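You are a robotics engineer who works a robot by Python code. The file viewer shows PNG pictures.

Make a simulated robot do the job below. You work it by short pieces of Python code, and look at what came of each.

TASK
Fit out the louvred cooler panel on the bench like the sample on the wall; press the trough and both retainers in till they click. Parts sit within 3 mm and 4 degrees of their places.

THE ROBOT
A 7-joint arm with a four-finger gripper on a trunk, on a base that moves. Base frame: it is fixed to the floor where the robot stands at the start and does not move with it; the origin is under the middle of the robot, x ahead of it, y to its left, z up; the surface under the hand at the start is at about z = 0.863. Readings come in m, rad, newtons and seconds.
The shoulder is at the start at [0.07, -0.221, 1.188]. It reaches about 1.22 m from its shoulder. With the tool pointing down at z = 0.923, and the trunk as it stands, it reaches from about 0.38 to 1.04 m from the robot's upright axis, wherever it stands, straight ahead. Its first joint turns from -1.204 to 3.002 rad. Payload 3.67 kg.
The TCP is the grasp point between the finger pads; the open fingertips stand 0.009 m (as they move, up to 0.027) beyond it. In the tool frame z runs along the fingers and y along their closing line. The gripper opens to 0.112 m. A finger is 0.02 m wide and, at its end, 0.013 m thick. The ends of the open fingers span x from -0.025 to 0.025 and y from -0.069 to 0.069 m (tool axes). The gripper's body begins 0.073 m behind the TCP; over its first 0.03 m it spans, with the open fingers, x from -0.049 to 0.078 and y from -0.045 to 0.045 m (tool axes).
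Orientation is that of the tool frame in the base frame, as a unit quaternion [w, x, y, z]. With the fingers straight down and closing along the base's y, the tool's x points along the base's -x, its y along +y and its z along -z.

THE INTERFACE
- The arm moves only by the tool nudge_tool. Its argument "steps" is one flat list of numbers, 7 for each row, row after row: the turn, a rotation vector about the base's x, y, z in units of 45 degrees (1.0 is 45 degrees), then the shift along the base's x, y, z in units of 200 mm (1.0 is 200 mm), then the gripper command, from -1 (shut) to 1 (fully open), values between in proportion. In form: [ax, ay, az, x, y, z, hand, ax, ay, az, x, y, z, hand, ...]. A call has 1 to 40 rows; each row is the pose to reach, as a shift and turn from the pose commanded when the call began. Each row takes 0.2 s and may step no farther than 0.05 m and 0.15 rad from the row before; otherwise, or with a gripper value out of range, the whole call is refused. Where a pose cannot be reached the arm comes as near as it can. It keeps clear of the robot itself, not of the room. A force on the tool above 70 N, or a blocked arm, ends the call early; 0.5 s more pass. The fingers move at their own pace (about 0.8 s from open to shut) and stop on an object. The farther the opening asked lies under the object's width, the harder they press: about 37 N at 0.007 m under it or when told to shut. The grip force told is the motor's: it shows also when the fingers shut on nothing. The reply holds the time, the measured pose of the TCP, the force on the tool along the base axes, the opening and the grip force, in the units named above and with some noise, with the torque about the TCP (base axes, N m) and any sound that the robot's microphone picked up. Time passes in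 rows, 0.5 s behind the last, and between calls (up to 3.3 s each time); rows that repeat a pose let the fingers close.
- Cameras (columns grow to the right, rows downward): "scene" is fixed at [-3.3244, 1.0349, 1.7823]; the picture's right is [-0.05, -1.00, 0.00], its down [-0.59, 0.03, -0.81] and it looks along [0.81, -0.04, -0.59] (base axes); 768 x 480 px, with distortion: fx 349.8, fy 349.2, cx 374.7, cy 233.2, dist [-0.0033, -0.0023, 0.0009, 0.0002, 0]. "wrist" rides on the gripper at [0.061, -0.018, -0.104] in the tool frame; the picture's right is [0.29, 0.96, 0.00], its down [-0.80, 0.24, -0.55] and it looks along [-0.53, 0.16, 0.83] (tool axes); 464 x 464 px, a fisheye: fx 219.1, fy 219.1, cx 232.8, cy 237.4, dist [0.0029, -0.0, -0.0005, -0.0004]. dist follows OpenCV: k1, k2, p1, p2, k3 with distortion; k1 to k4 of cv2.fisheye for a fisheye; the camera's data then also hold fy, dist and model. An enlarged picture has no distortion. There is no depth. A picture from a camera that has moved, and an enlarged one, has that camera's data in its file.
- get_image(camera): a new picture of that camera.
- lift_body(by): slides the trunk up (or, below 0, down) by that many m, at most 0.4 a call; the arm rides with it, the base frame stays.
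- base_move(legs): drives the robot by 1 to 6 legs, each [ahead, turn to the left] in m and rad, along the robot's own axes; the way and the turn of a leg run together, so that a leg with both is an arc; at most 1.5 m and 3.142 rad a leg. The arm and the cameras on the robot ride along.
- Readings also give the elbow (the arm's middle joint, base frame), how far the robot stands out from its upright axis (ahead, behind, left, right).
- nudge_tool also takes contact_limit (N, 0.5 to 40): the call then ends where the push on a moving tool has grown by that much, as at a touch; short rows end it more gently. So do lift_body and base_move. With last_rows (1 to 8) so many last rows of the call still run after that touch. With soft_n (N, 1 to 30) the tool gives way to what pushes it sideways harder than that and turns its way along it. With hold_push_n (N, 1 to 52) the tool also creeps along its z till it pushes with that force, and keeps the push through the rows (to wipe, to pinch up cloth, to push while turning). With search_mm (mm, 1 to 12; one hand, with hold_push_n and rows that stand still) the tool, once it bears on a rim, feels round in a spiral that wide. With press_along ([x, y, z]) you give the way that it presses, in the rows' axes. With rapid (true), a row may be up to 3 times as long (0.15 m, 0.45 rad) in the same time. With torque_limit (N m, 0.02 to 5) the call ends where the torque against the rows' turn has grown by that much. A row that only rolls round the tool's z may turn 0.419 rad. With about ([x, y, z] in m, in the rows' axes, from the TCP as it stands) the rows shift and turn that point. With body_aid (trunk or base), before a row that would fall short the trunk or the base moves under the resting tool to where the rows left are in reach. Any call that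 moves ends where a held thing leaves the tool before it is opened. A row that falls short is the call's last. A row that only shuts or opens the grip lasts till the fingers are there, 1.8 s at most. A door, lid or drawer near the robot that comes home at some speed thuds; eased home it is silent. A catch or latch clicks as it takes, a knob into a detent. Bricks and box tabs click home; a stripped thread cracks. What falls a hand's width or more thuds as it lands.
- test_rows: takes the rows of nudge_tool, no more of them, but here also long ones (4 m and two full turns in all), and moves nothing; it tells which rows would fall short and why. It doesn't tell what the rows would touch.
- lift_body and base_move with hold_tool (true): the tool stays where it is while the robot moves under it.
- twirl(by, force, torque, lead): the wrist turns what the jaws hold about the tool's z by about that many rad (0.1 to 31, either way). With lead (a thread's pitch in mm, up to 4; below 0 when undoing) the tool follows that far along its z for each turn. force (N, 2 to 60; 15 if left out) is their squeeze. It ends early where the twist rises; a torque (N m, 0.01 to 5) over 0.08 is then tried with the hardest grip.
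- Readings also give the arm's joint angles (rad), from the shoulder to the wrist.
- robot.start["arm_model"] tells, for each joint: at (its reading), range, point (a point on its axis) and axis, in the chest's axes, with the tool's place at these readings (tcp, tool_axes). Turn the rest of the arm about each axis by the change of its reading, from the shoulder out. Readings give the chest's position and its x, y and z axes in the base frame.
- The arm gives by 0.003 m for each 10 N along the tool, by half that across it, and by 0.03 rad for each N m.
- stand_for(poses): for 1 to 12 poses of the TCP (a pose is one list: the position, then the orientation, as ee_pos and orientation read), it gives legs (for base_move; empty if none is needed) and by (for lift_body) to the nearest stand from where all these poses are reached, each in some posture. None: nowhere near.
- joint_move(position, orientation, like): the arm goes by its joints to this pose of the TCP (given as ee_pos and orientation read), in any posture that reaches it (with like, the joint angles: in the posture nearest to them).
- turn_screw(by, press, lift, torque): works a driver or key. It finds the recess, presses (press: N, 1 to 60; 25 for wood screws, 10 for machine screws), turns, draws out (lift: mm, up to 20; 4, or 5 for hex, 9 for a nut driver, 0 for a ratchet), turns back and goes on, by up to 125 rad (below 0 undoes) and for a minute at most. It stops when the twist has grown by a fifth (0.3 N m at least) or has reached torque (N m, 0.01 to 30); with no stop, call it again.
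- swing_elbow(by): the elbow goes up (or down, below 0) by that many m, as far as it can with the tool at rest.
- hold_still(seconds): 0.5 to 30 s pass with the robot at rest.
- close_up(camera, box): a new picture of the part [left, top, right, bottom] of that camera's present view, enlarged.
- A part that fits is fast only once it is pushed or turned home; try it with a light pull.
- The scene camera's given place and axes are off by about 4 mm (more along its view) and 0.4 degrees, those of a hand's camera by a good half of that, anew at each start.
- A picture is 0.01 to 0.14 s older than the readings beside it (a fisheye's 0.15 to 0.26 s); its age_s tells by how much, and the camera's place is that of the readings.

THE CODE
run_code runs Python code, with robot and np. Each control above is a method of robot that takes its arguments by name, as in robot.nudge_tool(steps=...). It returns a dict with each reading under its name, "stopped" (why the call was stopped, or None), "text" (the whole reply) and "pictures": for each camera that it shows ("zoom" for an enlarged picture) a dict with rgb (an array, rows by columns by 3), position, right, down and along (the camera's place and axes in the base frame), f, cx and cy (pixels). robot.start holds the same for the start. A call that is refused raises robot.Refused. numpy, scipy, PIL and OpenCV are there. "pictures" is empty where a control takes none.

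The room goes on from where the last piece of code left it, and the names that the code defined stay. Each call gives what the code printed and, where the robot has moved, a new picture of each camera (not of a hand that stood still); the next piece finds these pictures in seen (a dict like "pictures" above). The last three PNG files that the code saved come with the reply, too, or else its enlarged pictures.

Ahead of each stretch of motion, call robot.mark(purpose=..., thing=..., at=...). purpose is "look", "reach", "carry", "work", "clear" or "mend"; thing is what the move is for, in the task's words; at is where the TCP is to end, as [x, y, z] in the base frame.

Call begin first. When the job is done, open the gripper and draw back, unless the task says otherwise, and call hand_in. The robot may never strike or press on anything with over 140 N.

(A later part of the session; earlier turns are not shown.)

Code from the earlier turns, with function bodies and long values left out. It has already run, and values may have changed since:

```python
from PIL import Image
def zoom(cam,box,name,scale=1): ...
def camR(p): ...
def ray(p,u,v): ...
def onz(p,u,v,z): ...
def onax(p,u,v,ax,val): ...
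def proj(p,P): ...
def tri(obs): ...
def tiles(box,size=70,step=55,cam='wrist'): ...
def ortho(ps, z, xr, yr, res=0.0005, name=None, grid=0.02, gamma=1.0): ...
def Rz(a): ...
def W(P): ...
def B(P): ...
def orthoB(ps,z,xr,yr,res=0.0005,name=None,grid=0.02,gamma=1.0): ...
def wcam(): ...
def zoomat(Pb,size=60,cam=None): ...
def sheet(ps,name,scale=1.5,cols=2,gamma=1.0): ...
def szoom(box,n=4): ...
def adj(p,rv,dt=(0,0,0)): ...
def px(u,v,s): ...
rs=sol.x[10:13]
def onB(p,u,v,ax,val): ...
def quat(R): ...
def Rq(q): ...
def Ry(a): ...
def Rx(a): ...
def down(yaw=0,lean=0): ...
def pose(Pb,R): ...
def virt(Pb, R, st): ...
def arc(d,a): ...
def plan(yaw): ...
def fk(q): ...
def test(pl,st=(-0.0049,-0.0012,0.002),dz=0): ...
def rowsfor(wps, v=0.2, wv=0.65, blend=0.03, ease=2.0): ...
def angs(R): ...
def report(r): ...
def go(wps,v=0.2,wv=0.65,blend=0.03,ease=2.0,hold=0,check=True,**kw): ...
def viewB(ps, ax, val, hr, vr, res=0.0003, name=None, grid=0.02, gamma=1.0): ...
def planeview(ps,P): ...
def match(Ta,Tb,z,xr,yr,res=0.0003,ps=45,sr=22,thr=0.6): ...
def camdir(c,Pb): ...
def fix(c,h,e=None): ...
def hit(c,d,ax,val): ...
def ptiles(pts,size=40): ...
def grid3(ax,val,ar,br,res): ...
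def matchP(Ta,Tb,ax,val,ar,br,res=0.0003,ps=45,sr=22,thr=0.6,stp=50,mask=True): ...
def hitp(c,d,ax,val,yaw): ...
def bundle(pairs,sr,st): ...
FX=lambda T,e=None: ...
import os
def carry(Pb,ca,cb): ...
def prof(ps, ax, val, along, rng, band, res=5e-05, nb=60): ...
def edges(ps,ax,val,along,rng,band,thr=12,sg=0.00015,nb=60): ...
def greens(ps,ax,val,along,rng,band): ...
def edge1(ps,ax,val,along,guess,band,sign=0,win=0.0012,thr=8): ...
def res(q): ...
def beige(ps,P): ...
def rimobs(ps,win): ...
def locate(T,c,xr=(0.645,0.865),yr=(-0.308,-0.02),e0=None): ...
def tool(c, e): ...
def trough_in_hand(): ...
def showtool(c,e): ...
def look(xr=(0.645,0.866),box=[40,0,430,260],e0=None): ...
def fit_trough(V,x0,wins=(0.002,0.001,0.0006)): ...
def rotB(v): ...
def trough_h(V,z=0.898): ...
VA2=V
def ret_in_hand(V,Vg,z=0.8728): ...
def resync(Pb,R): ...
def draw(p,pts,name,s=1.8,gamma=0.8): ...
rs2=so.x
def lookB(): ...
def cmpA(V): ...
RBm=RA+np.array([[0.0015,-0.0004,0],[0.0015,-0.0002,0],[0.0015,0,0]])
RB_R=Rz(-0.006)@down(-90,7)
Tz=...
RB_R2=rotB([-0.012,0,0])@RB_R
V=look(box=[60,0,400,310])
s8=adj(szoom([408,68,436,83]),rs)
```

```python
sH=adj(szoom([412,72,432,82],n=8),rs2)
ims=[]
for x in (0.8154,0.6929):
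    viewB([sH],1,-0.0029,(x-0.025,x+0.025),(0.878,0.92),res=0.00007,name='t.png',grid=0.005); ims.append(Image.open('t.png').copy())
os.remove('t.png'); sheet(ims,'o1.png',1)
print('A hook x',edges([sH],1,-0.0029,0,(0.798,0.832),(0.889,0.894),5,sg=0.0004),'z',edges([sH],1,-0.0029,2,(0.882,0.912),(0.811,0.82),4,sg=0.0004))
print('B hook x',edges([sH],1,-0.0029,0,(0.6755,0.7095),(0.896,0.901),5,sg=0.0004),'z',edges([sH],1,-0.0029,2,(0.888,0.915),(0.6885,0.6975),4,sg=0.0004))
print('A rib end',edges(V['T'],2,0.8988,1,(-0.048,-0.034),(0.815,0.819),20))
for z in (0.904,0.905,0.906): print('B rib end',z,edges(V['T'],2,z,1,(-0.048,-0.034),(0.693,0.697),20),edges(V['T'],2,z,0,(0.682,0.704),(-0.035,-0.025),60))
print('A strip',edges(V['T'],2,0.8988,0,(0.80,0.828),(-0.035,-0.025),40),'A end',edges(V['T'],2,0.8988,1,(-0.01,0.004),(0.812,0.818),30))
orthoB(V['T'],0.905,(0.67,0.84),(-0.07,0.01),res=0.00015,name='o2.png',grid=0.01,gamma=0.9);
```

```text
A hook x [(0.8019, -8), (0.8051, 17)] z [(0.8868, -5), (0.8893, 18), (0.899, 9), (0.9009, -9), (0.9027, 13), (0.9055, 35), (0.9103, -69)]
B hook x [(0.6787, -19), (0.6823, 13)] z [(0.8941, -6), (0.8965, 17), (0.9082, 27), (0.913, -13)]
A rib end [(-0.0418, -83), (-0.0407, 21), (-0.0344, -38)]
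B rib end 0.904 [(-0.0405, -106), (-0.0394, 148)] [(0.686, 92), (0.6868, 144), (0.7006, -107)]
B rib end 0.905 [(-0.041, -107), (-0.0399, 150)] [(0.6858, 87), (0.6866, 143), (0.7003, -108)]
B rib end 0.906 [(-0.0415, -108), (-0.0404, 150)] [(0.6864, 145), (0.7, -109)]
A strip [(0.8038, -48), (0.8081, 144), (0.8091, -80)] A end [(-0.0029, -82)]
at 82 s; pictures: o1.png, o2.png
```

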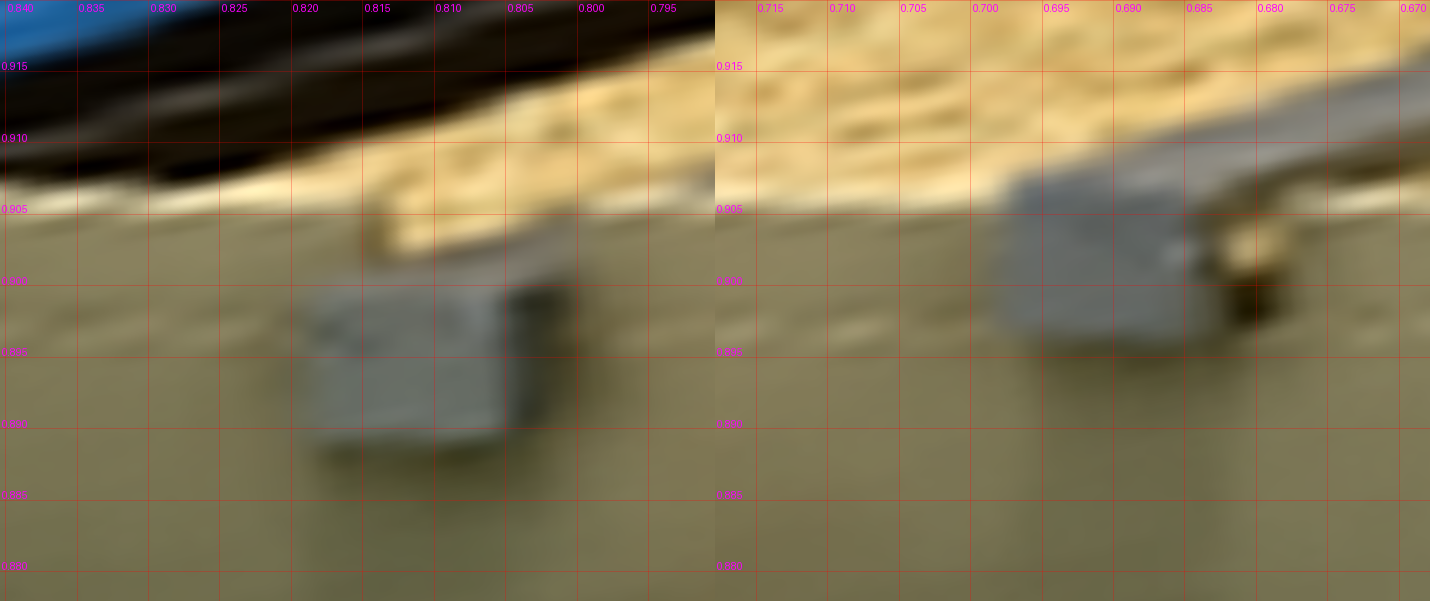

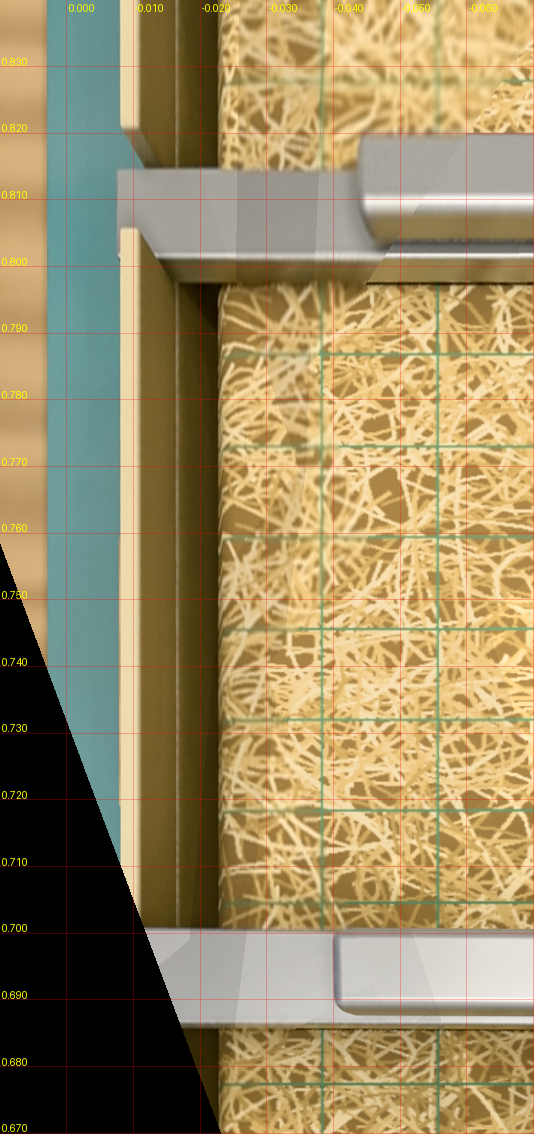

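```python
resync((0.6898,-0.1600,0.930),rotB([-0.006,0,0])@RB_R)
RB_R2=rotB([-0.014,0,0])@RB_R
r=go([((0.6898,-0.1598,0.9255),RB_R2,None)],v=0.008,blend=0,ease=0,contact_limit=5)
V=look(box=[60,0,400,310])
print(carry(RBm,VA2['cf'],V['cf']).round(4)); TgB=cmpA(V)
def hooks():
    sH=adj(szoom([412,72,432,82],n=6),rs2)
    print('A hook x',edges([sH],1,-0.0029,0,(0.798,0.832),(0.889,0.894),5,sg=0.0004),'z',edges([sH],1,-0.0029,2,(0.882,0.912),(0.808,0.817),8,sg=0.0004))
    print('B hook z',edges([sH],1,-0.0029,2,(0.882,0.915),(0.6855,0.6945),8,sg=0.0004))
hooks()
s8=adj(szoom([408,68,436,83]),rs); sheet([s8],'z3.png',1.8,1,0.8)
```

```text
t 84.4 B [ 0.6888 -0.1606  0.9277] cmd [ 0.6888 -0.1606  0.9277] F [ 0.5  2.1 -1.8] T [-0.39  0.14  0.11] w 0.0122 gf 36.9 stopped stopped in row 3: the force on the tool changed by as much as was asked; the commanded pose now lies on the row's line, as far along as the tool got
   ('x', [0.0009, 0.9998, -0.0181], 'y', [0.9922, 0.0013, 0.1244], 'z', [0.1244, -0.0181, -0.9921]) q [2.552, -0.173, 0.12, 2.224, 0.178, -0.194, 1.599] elbow [ 0.479 -0.158  1.592]
   {"joints allow a turn about the tool's z of": [0.698, -5.934], 'heard': 'snap', 'stopped in row 3': "the force on the tool changed by as much as was asked; the commanded pose now lies on the row's line, as far along as the tool got"}
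116 shift mm [2.33 2.6  0.  ] [0.08 0.15 0.  ]
115 shift mm [-0.  0.  0.] [0.05 0.05 0.  ]
115 shift mm [-0.   -0.01  0.  ] [0.05 0.05 0.  ]
locate: rim pts 23 rot mrad [-0.5  3.3 -0. ] shift mm [ 1.  -3.5 -0.5] rms mm 0.056
tool in panel [ 0.69   -0.1641  0.9262] [-0.7  3.5 -1.3] minus cmd [ 1.2 -3.5 -1.5]
[[ 0.6926 -0.0085  0.8969]
 [ 0.6924 -0.1634  0.899 ]
 [ 0.6922 -0.3184  0.9011]]
0.742 [(-0.3834, -48), (-0.3815, 169), (-0.3681, -114), (-0.366, 44)]
0.83 [(-0.3814, 134), (-0.3803, -128), (-0.3789, 63), (-0.378, 81), (-0.3775, -41), (-0.3689, -90), (-0.3676, -47), (-0.365, 44)]
0.95 [(-0.3827, 48), (-0.3812, 106), (-0.3802, -69), (-0.3763, 43), (-0.3677, -46)]
[(0.7529, -138), (0.754, 101)]
A hook x [(0.7991, -8), (0.8049, 20), (0.8183, -5)] z [(0.8893, 26), (0.899, 10), (0.901, -12), (0.9028, 26), (0.9056, 26), (0.9108, -78)]
B hook z [(0.8892, 20), (0.8994, 17), (0.9026, 23), (0.9056, 38), (0.9073, -9), (0.9134, -18)]
at 84 s; pictures: scene, wrist, z3.png
```

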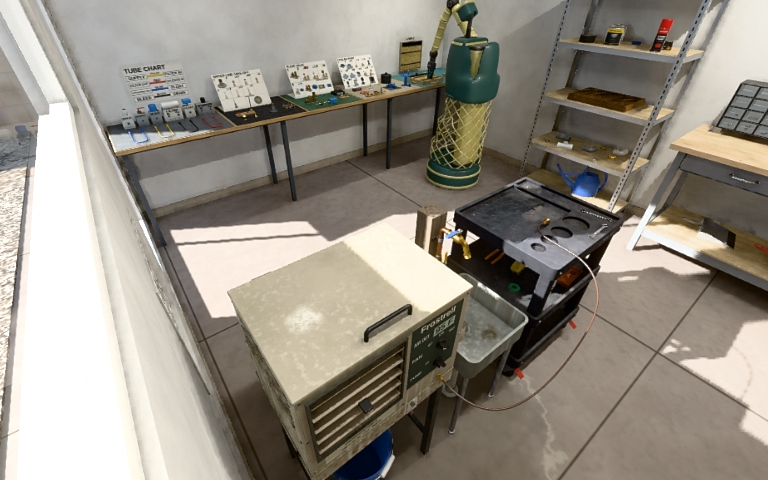

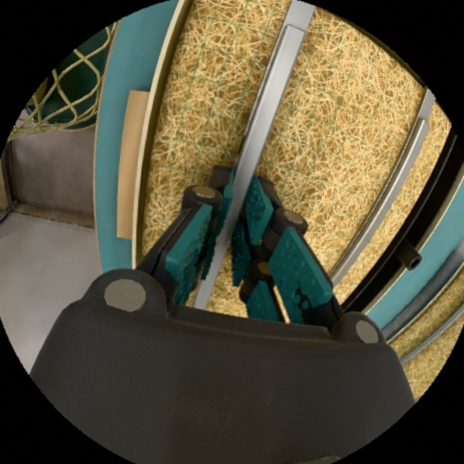

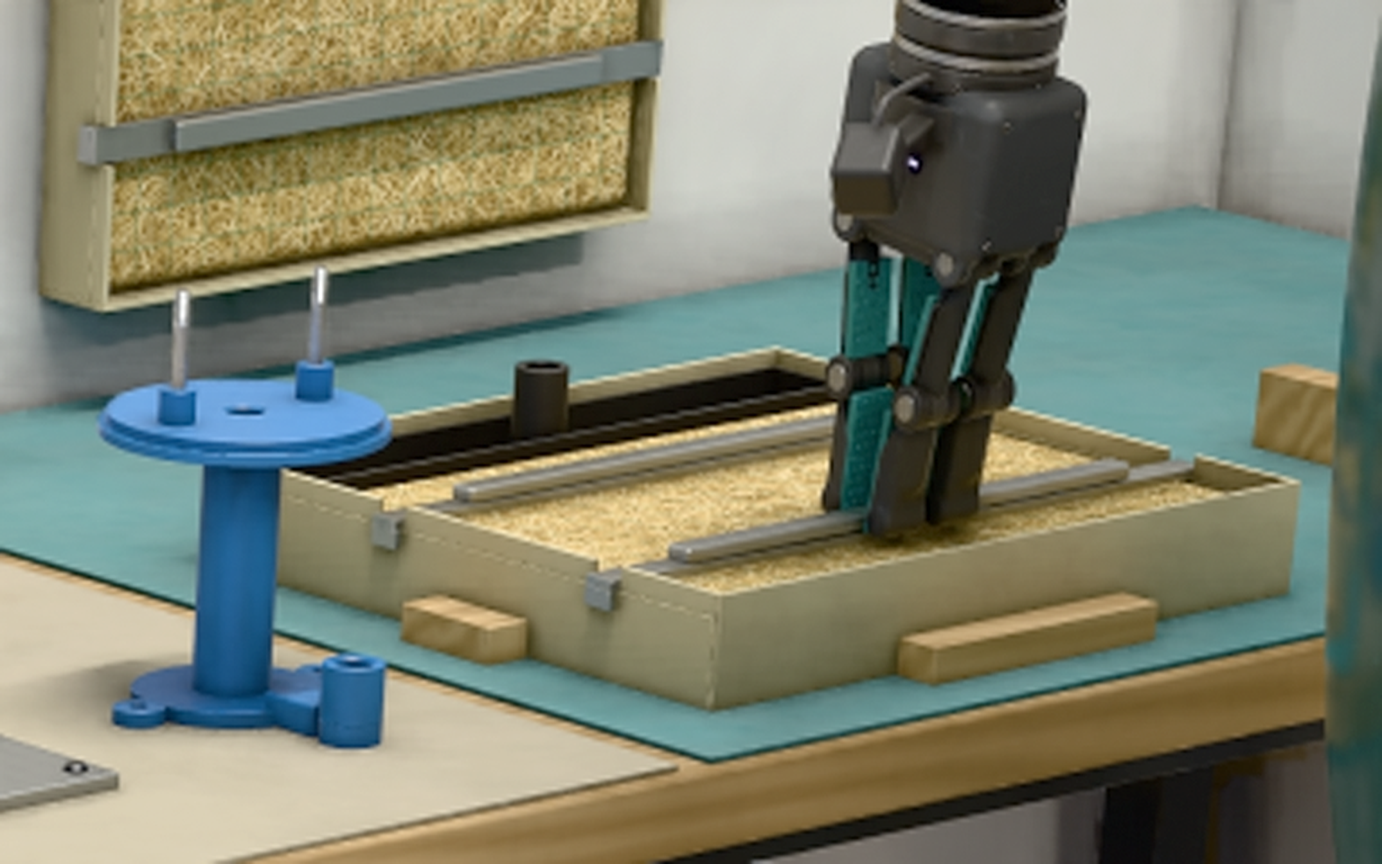

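```python
robot.mark(purpose='work',thing='second retainer',at=W((0.6898,-0.16,0.926)).tolist())
resync((0.6898,-0.1599,0.926),RB_R2)
r=go([((0.6898,-0.1599,0.9195),rotB([-0.005,0,0])@RB_R2,None)],v=0.02,ease=0)
r=go([((0.6898,-0.1599,0.9275),None,None)],v=0.03,ease=0,hold=2)
V=look(box=[60,0,400,310])
print(carry(RBm,VA2['cf'],V['cf']).round(4)); hooks()
s8=adj(szoom([408,68,436,83]),rs); sheet([s8],'z3.png',1.8,1,0.8)
```

```text
t 85.0 B [ 0.6887 -0.1607  0.9277] cmd [ 0.6898 -0.1599  0.9195] F [ 0.7  1.9 14.9] T [0.41 0.18 0.1 ] w 0.0122 gf 36.7 stopped None
   ('x', [0.0037, 0.9998, -0.0178], 'y', [0.9917, -0.0013, 0.1289], 'z', [0.1289, -0.0181, -0.9915]) q [2.55, -0.173, 0.12, 2.224, 0.178, -0.187, 1.597] elbow [ 0.48 -0.16  1.59]
   {"joints allow a turn about the tool's z of": [0.698, -5.934]}
t 85.9 B [ 0.689  -0.1607  0.9277] cmd [ 0.6898 -0.1599  0.9275] F [  0.3   2.1 -10. ] T [-0.06  0.19  0.1 ] w 0.0122 gf 36.8 stopped None
   ('x', [0.0007, 0.9999, -0.0155], 'y', [0.9927, 0.0011, 0.1208], 'z', [0.1208, -0.0154, -0.9926]) q [2.552, -0.171, 0.12, 2.224, 0.18, -0.197, 1.593] elbow [ 0.478 -0.158  1.59 ]
   {'mean force': [-0.2, 1.15, -5.84], "joints allow a turn about the tool's z of": [0.698, -5.934]}
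115 shift mm [3.38 2.89 0.  ] [0.12 0.12 0.  ]
114 shift mm [ 0. -0.  0.] [0.05 0.05 0.  ]
114 shift mm [-0.   -0.01  0.  ] [0.05 0.06 0.  ]
locate: rim pts 23 rot mrad [-2.2  0.7 -0.5] shift mm [-0.1 -3.5 -1.2] rms mm 0.059
tool in panel [ 0.6902 -0.1641  0.9262] [1.2 2.2 4.1] minus cmd [ 0.4 -4.2 -1.3]
[[ 0.6928 -0.0085  0.897 ]
 [ 0.6926 -0.1634  0.899 ]
 [ 0.6924 -0.3184  0.9009]]
A hook x [(0.799, -8), (0.8049, 20), (0.8185, -5)] z [(0.8892, 26), (0.899, 10), (0.901, -12), (0.9028, 26), (0.9057, 26), (0.9108, -78)]
B hook z [(0.8892, 21), (0.8992, 15), (0.9009, -13), (0.9025, 33), (0.9041, -13), (0.9056, 39), (0.9073, -9), (0.9134, -18)]
at 86 s; pictures: scene, wrist, z3.png
```

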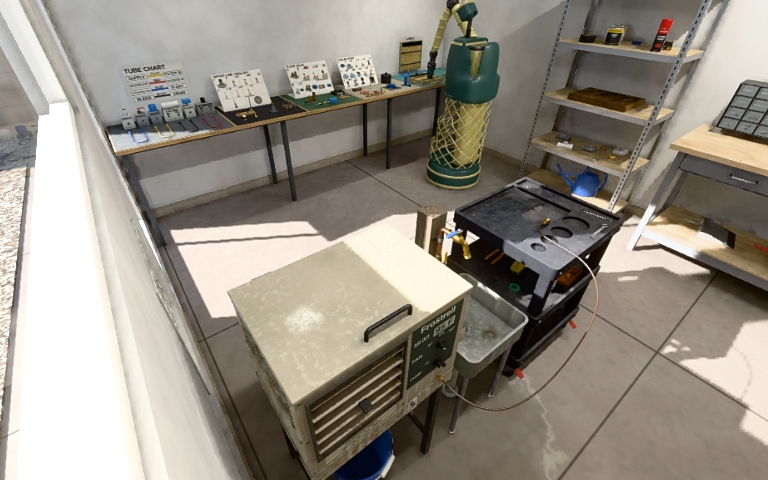

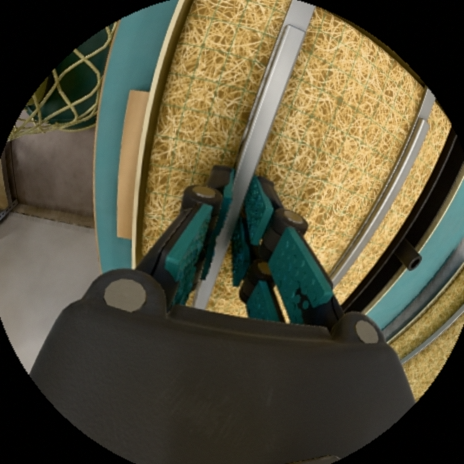

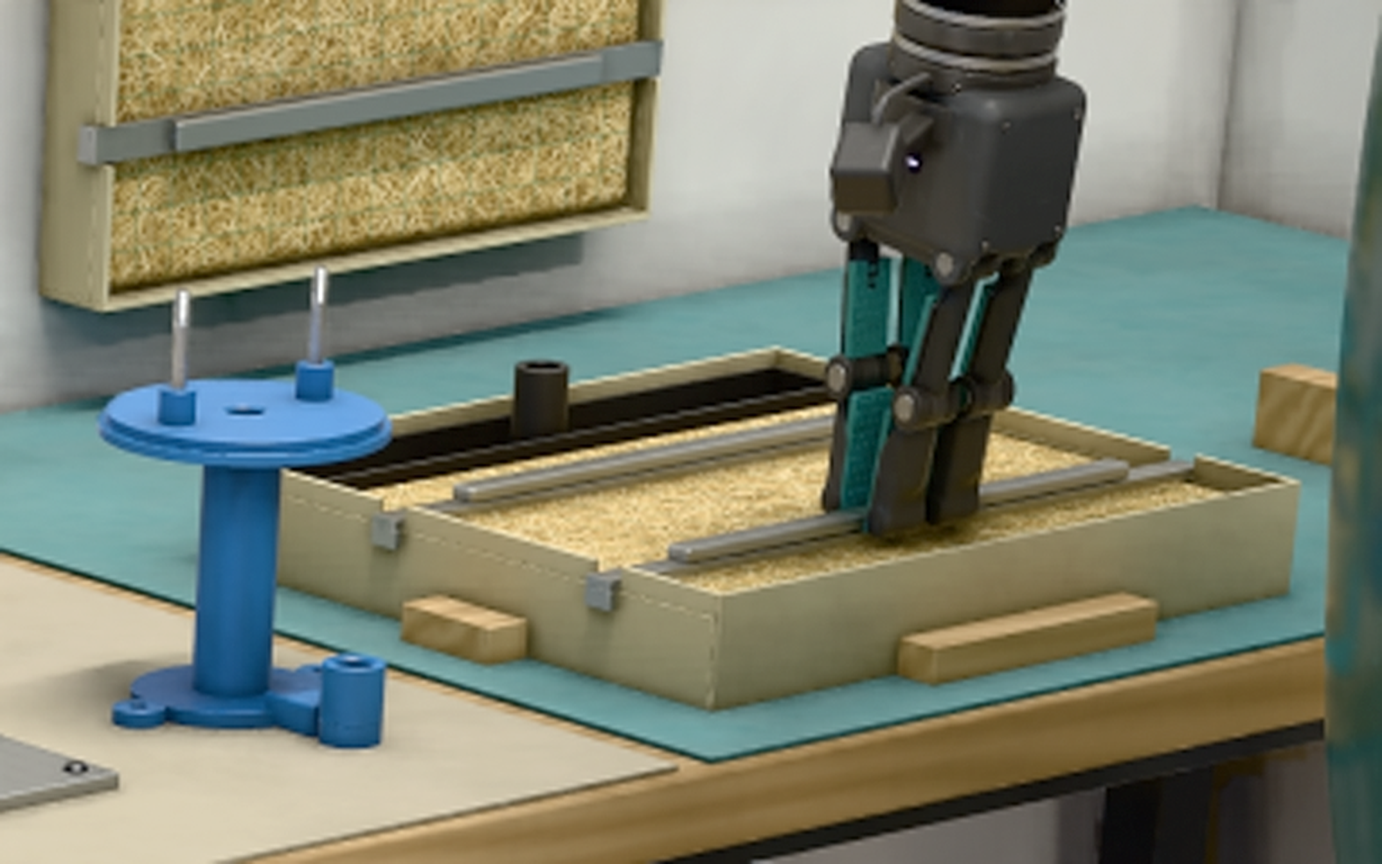

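```python
robot.mark(purpose='clear',thing='second retainer',at=W((0.675,-0.17,1.08)).tolist())
r=go([((0.6898,-0.1599,0.927),None,0.028)],ease=0)
r=go([((0.686,-0.161,0.96),None,0.034),((0.675,-0.17,1.08),down(-90,7),0.112)],v=0.16,hold=1)
V=look(box=[130,40,430,310])
orthoB(V['T'],0.8988,(0.60,0.96),(-0.35,0.02),res=0.0003,name='o1.png',grid=0.02,gamma=0.8);
for x in (0.6929,0.8154):
    print(x,'ends',edges(V['T'],2,0.8988,1,(-0.006,0.002),(x-0.002,x+0.004),30),edges(V['T'],2,0.8988,1,(-0.329,-0.321),(x-0.002,x+0.004),30))
    for y in(-0.03,-0.297): print('   ',y,edges(V['T'],2,0.8988,0,(x-0.0085,x+0.0085),(y-0.005,y+0.005),50))
trough_h(V,0.897); hooks()
s8=adj(szoom([392,36,452,90]),rs); sheet([s8],'z3.png',1.8,1,0.8)
```

```text
t 87.4 B [ 0.6893 -0.1599  0.9292] cmd [ 0.6898 -0.1599  0.927 ] F [ 0.5 -0.1 -1. ] T [-0.03 -0.03 -0.03] w 0.0278 gf 0.0 stopped None
   ('x', [0.0021, 0.9998, -0.0206], 'y', [0.9918, 0.0006, 0.1281], 'z', [0.1281, -0.0207, -0.9915]) q [2.555, -0.178, 0.12, 2.225, 0.182, -0.194, 1.595] elbow [ 0.476 -0.159  1.592]
   {"joints allow a turn about the tool's z of": [0.698, -5.934]}
t 89.2 B [ 0.6756 -0.1685  1.083 ] cmd [ 0.675 -0.17   1.08 ] F [ 0.7  0.5 -0.1] T [-0.02 -0.02  0.02] w 0.1119 gf 0.0 stopped None
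   ('x', [0.0028, 1.0, -0.0044], 'y', [0.9917, -0.0022, 0.1286], 'z', [0.1286, -0.0048, -0.9917]) q [2.864, -0.133, 0.119, 2.239, 0.15, -0.487, 1.597] elbow [ 0.341 -0.178  1.674]
   {"joints allow a turn about the tool's z of": [0.698, -5.76]}
241 shift mm [4.48 3.88 0.  ] [0.27 0.4  0.  ]
245 shift mm [-0.  0.  0.] [0.05 0.06 0.  ]
248 shift mm [ 0.   -0.01  0.  ] [0.05 0.06 0.  ]
locate: rim pts 43 rot mrad [-1.6  0.5 -0.2] shift mm [-0.8 -4.7 -2.5] rms mm 0.061
tool in panel [ 0.6741 -0.1745  1.0802] [-6.2 -5.4 -1.7] minus cmd [-0.9 -4.5  0.2]
0.6929 ends [(-0.0031, -197)] [(-0.3239, 80)]
    -0.03 [(0.6862, 196), (0.6996, -176)]
    -0.297 [(0.6861, 93), (0.6996, -97)]
0.8154 ends [(-0.003, -95)] [(-0.324, 55)]
    -0.03 [(0.8085, 222), (0.8091, -120), (0.8221, -69)]
    -0.297 [(0.8086, 91)]
ends [(-0.0134, 52), (-0.0106, 46), (-0.0102, -57), (-0.0094, 33), (-0.0073, 209), (-0.0043, -187)] [] cam [ 0.6434 -0.1113  1.1796]
A hook x [(0.7991, -8), (0.805, 19), (0.8184, -5)] z [(0.8893, 26), (0.899, 11), (0.901, -12), (0.9028, 25), (0.9056, 26), (0.9108, -77)]
B hook z [(0.8893, 21), (0.8993, 15), (0.901, -13), (0.9025, 31), (0.904, -12), (0.9056, 38), (0.9073, -9), (0.9134, -19)]
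at 89 s; pictures: scene, wrist, o1.png, z3.png
```

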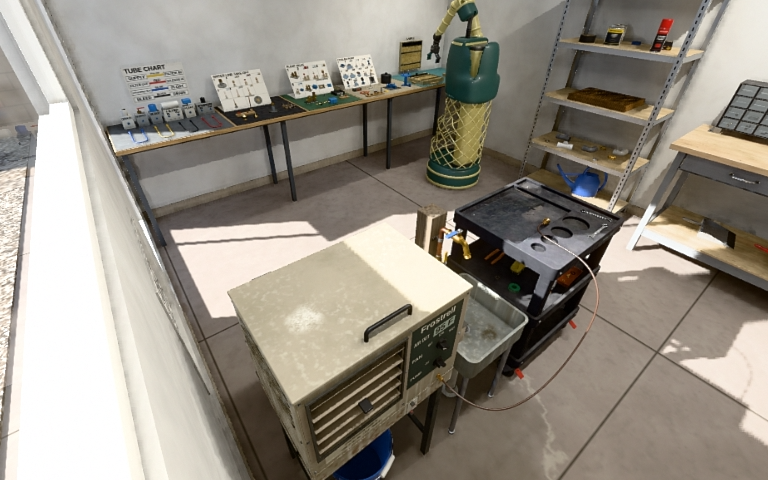

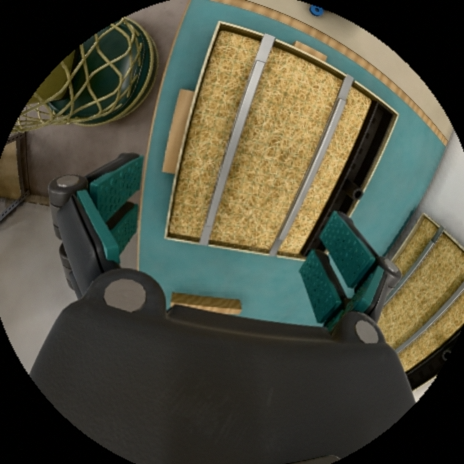

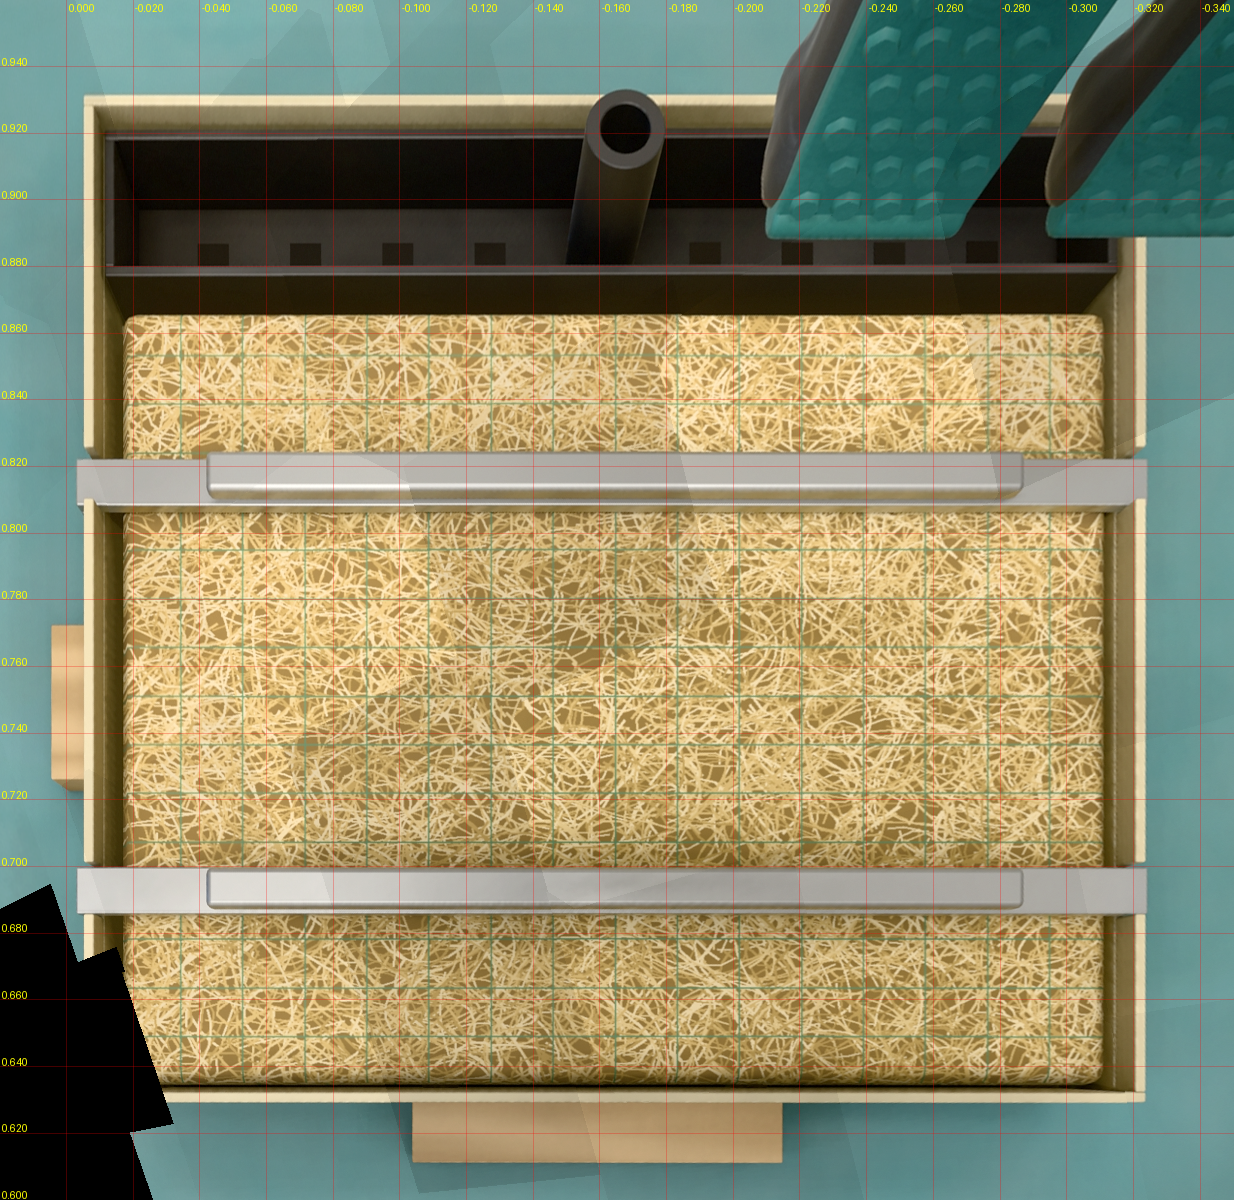

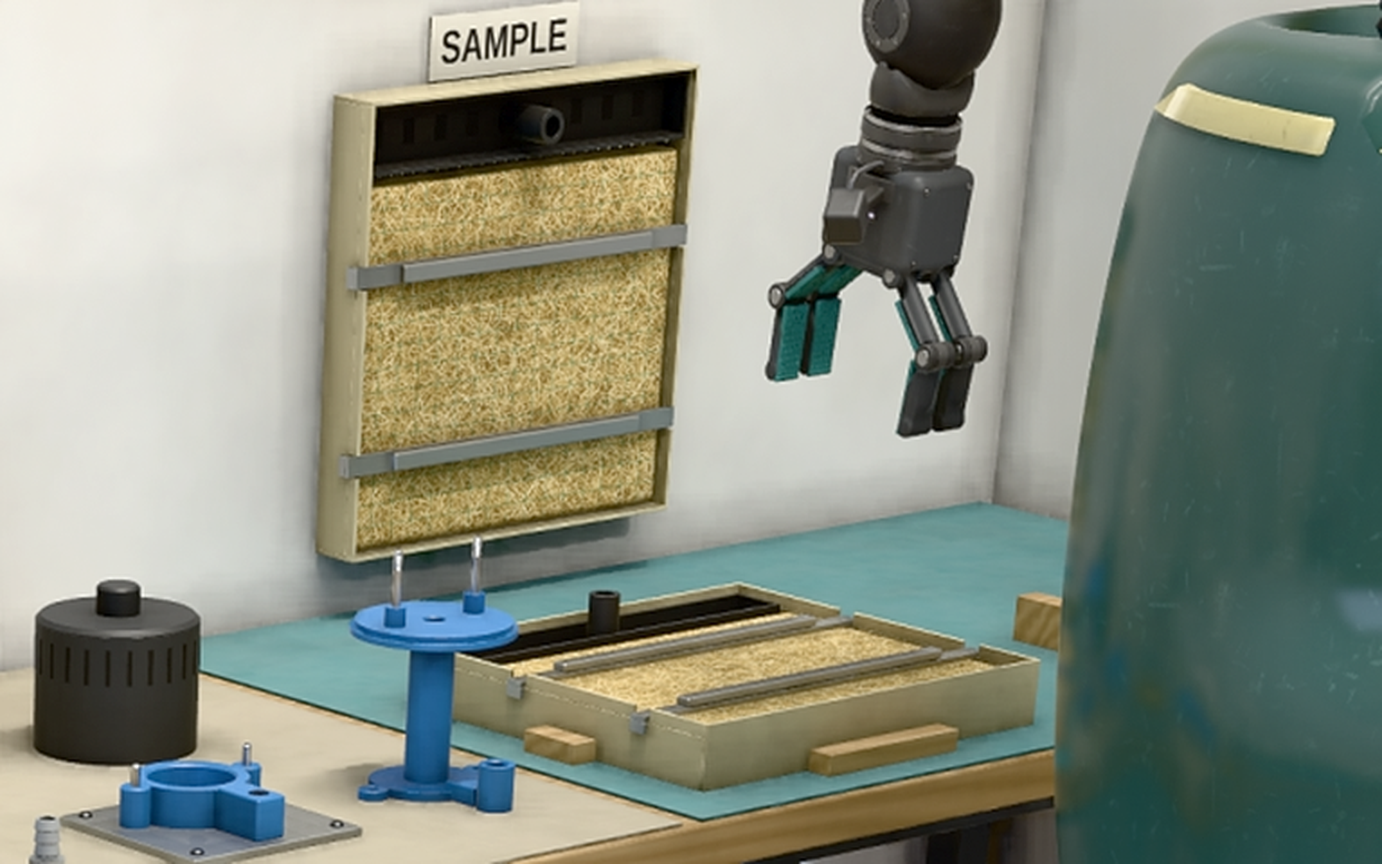

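Request:
hand_in()

```text
Handed in.
```

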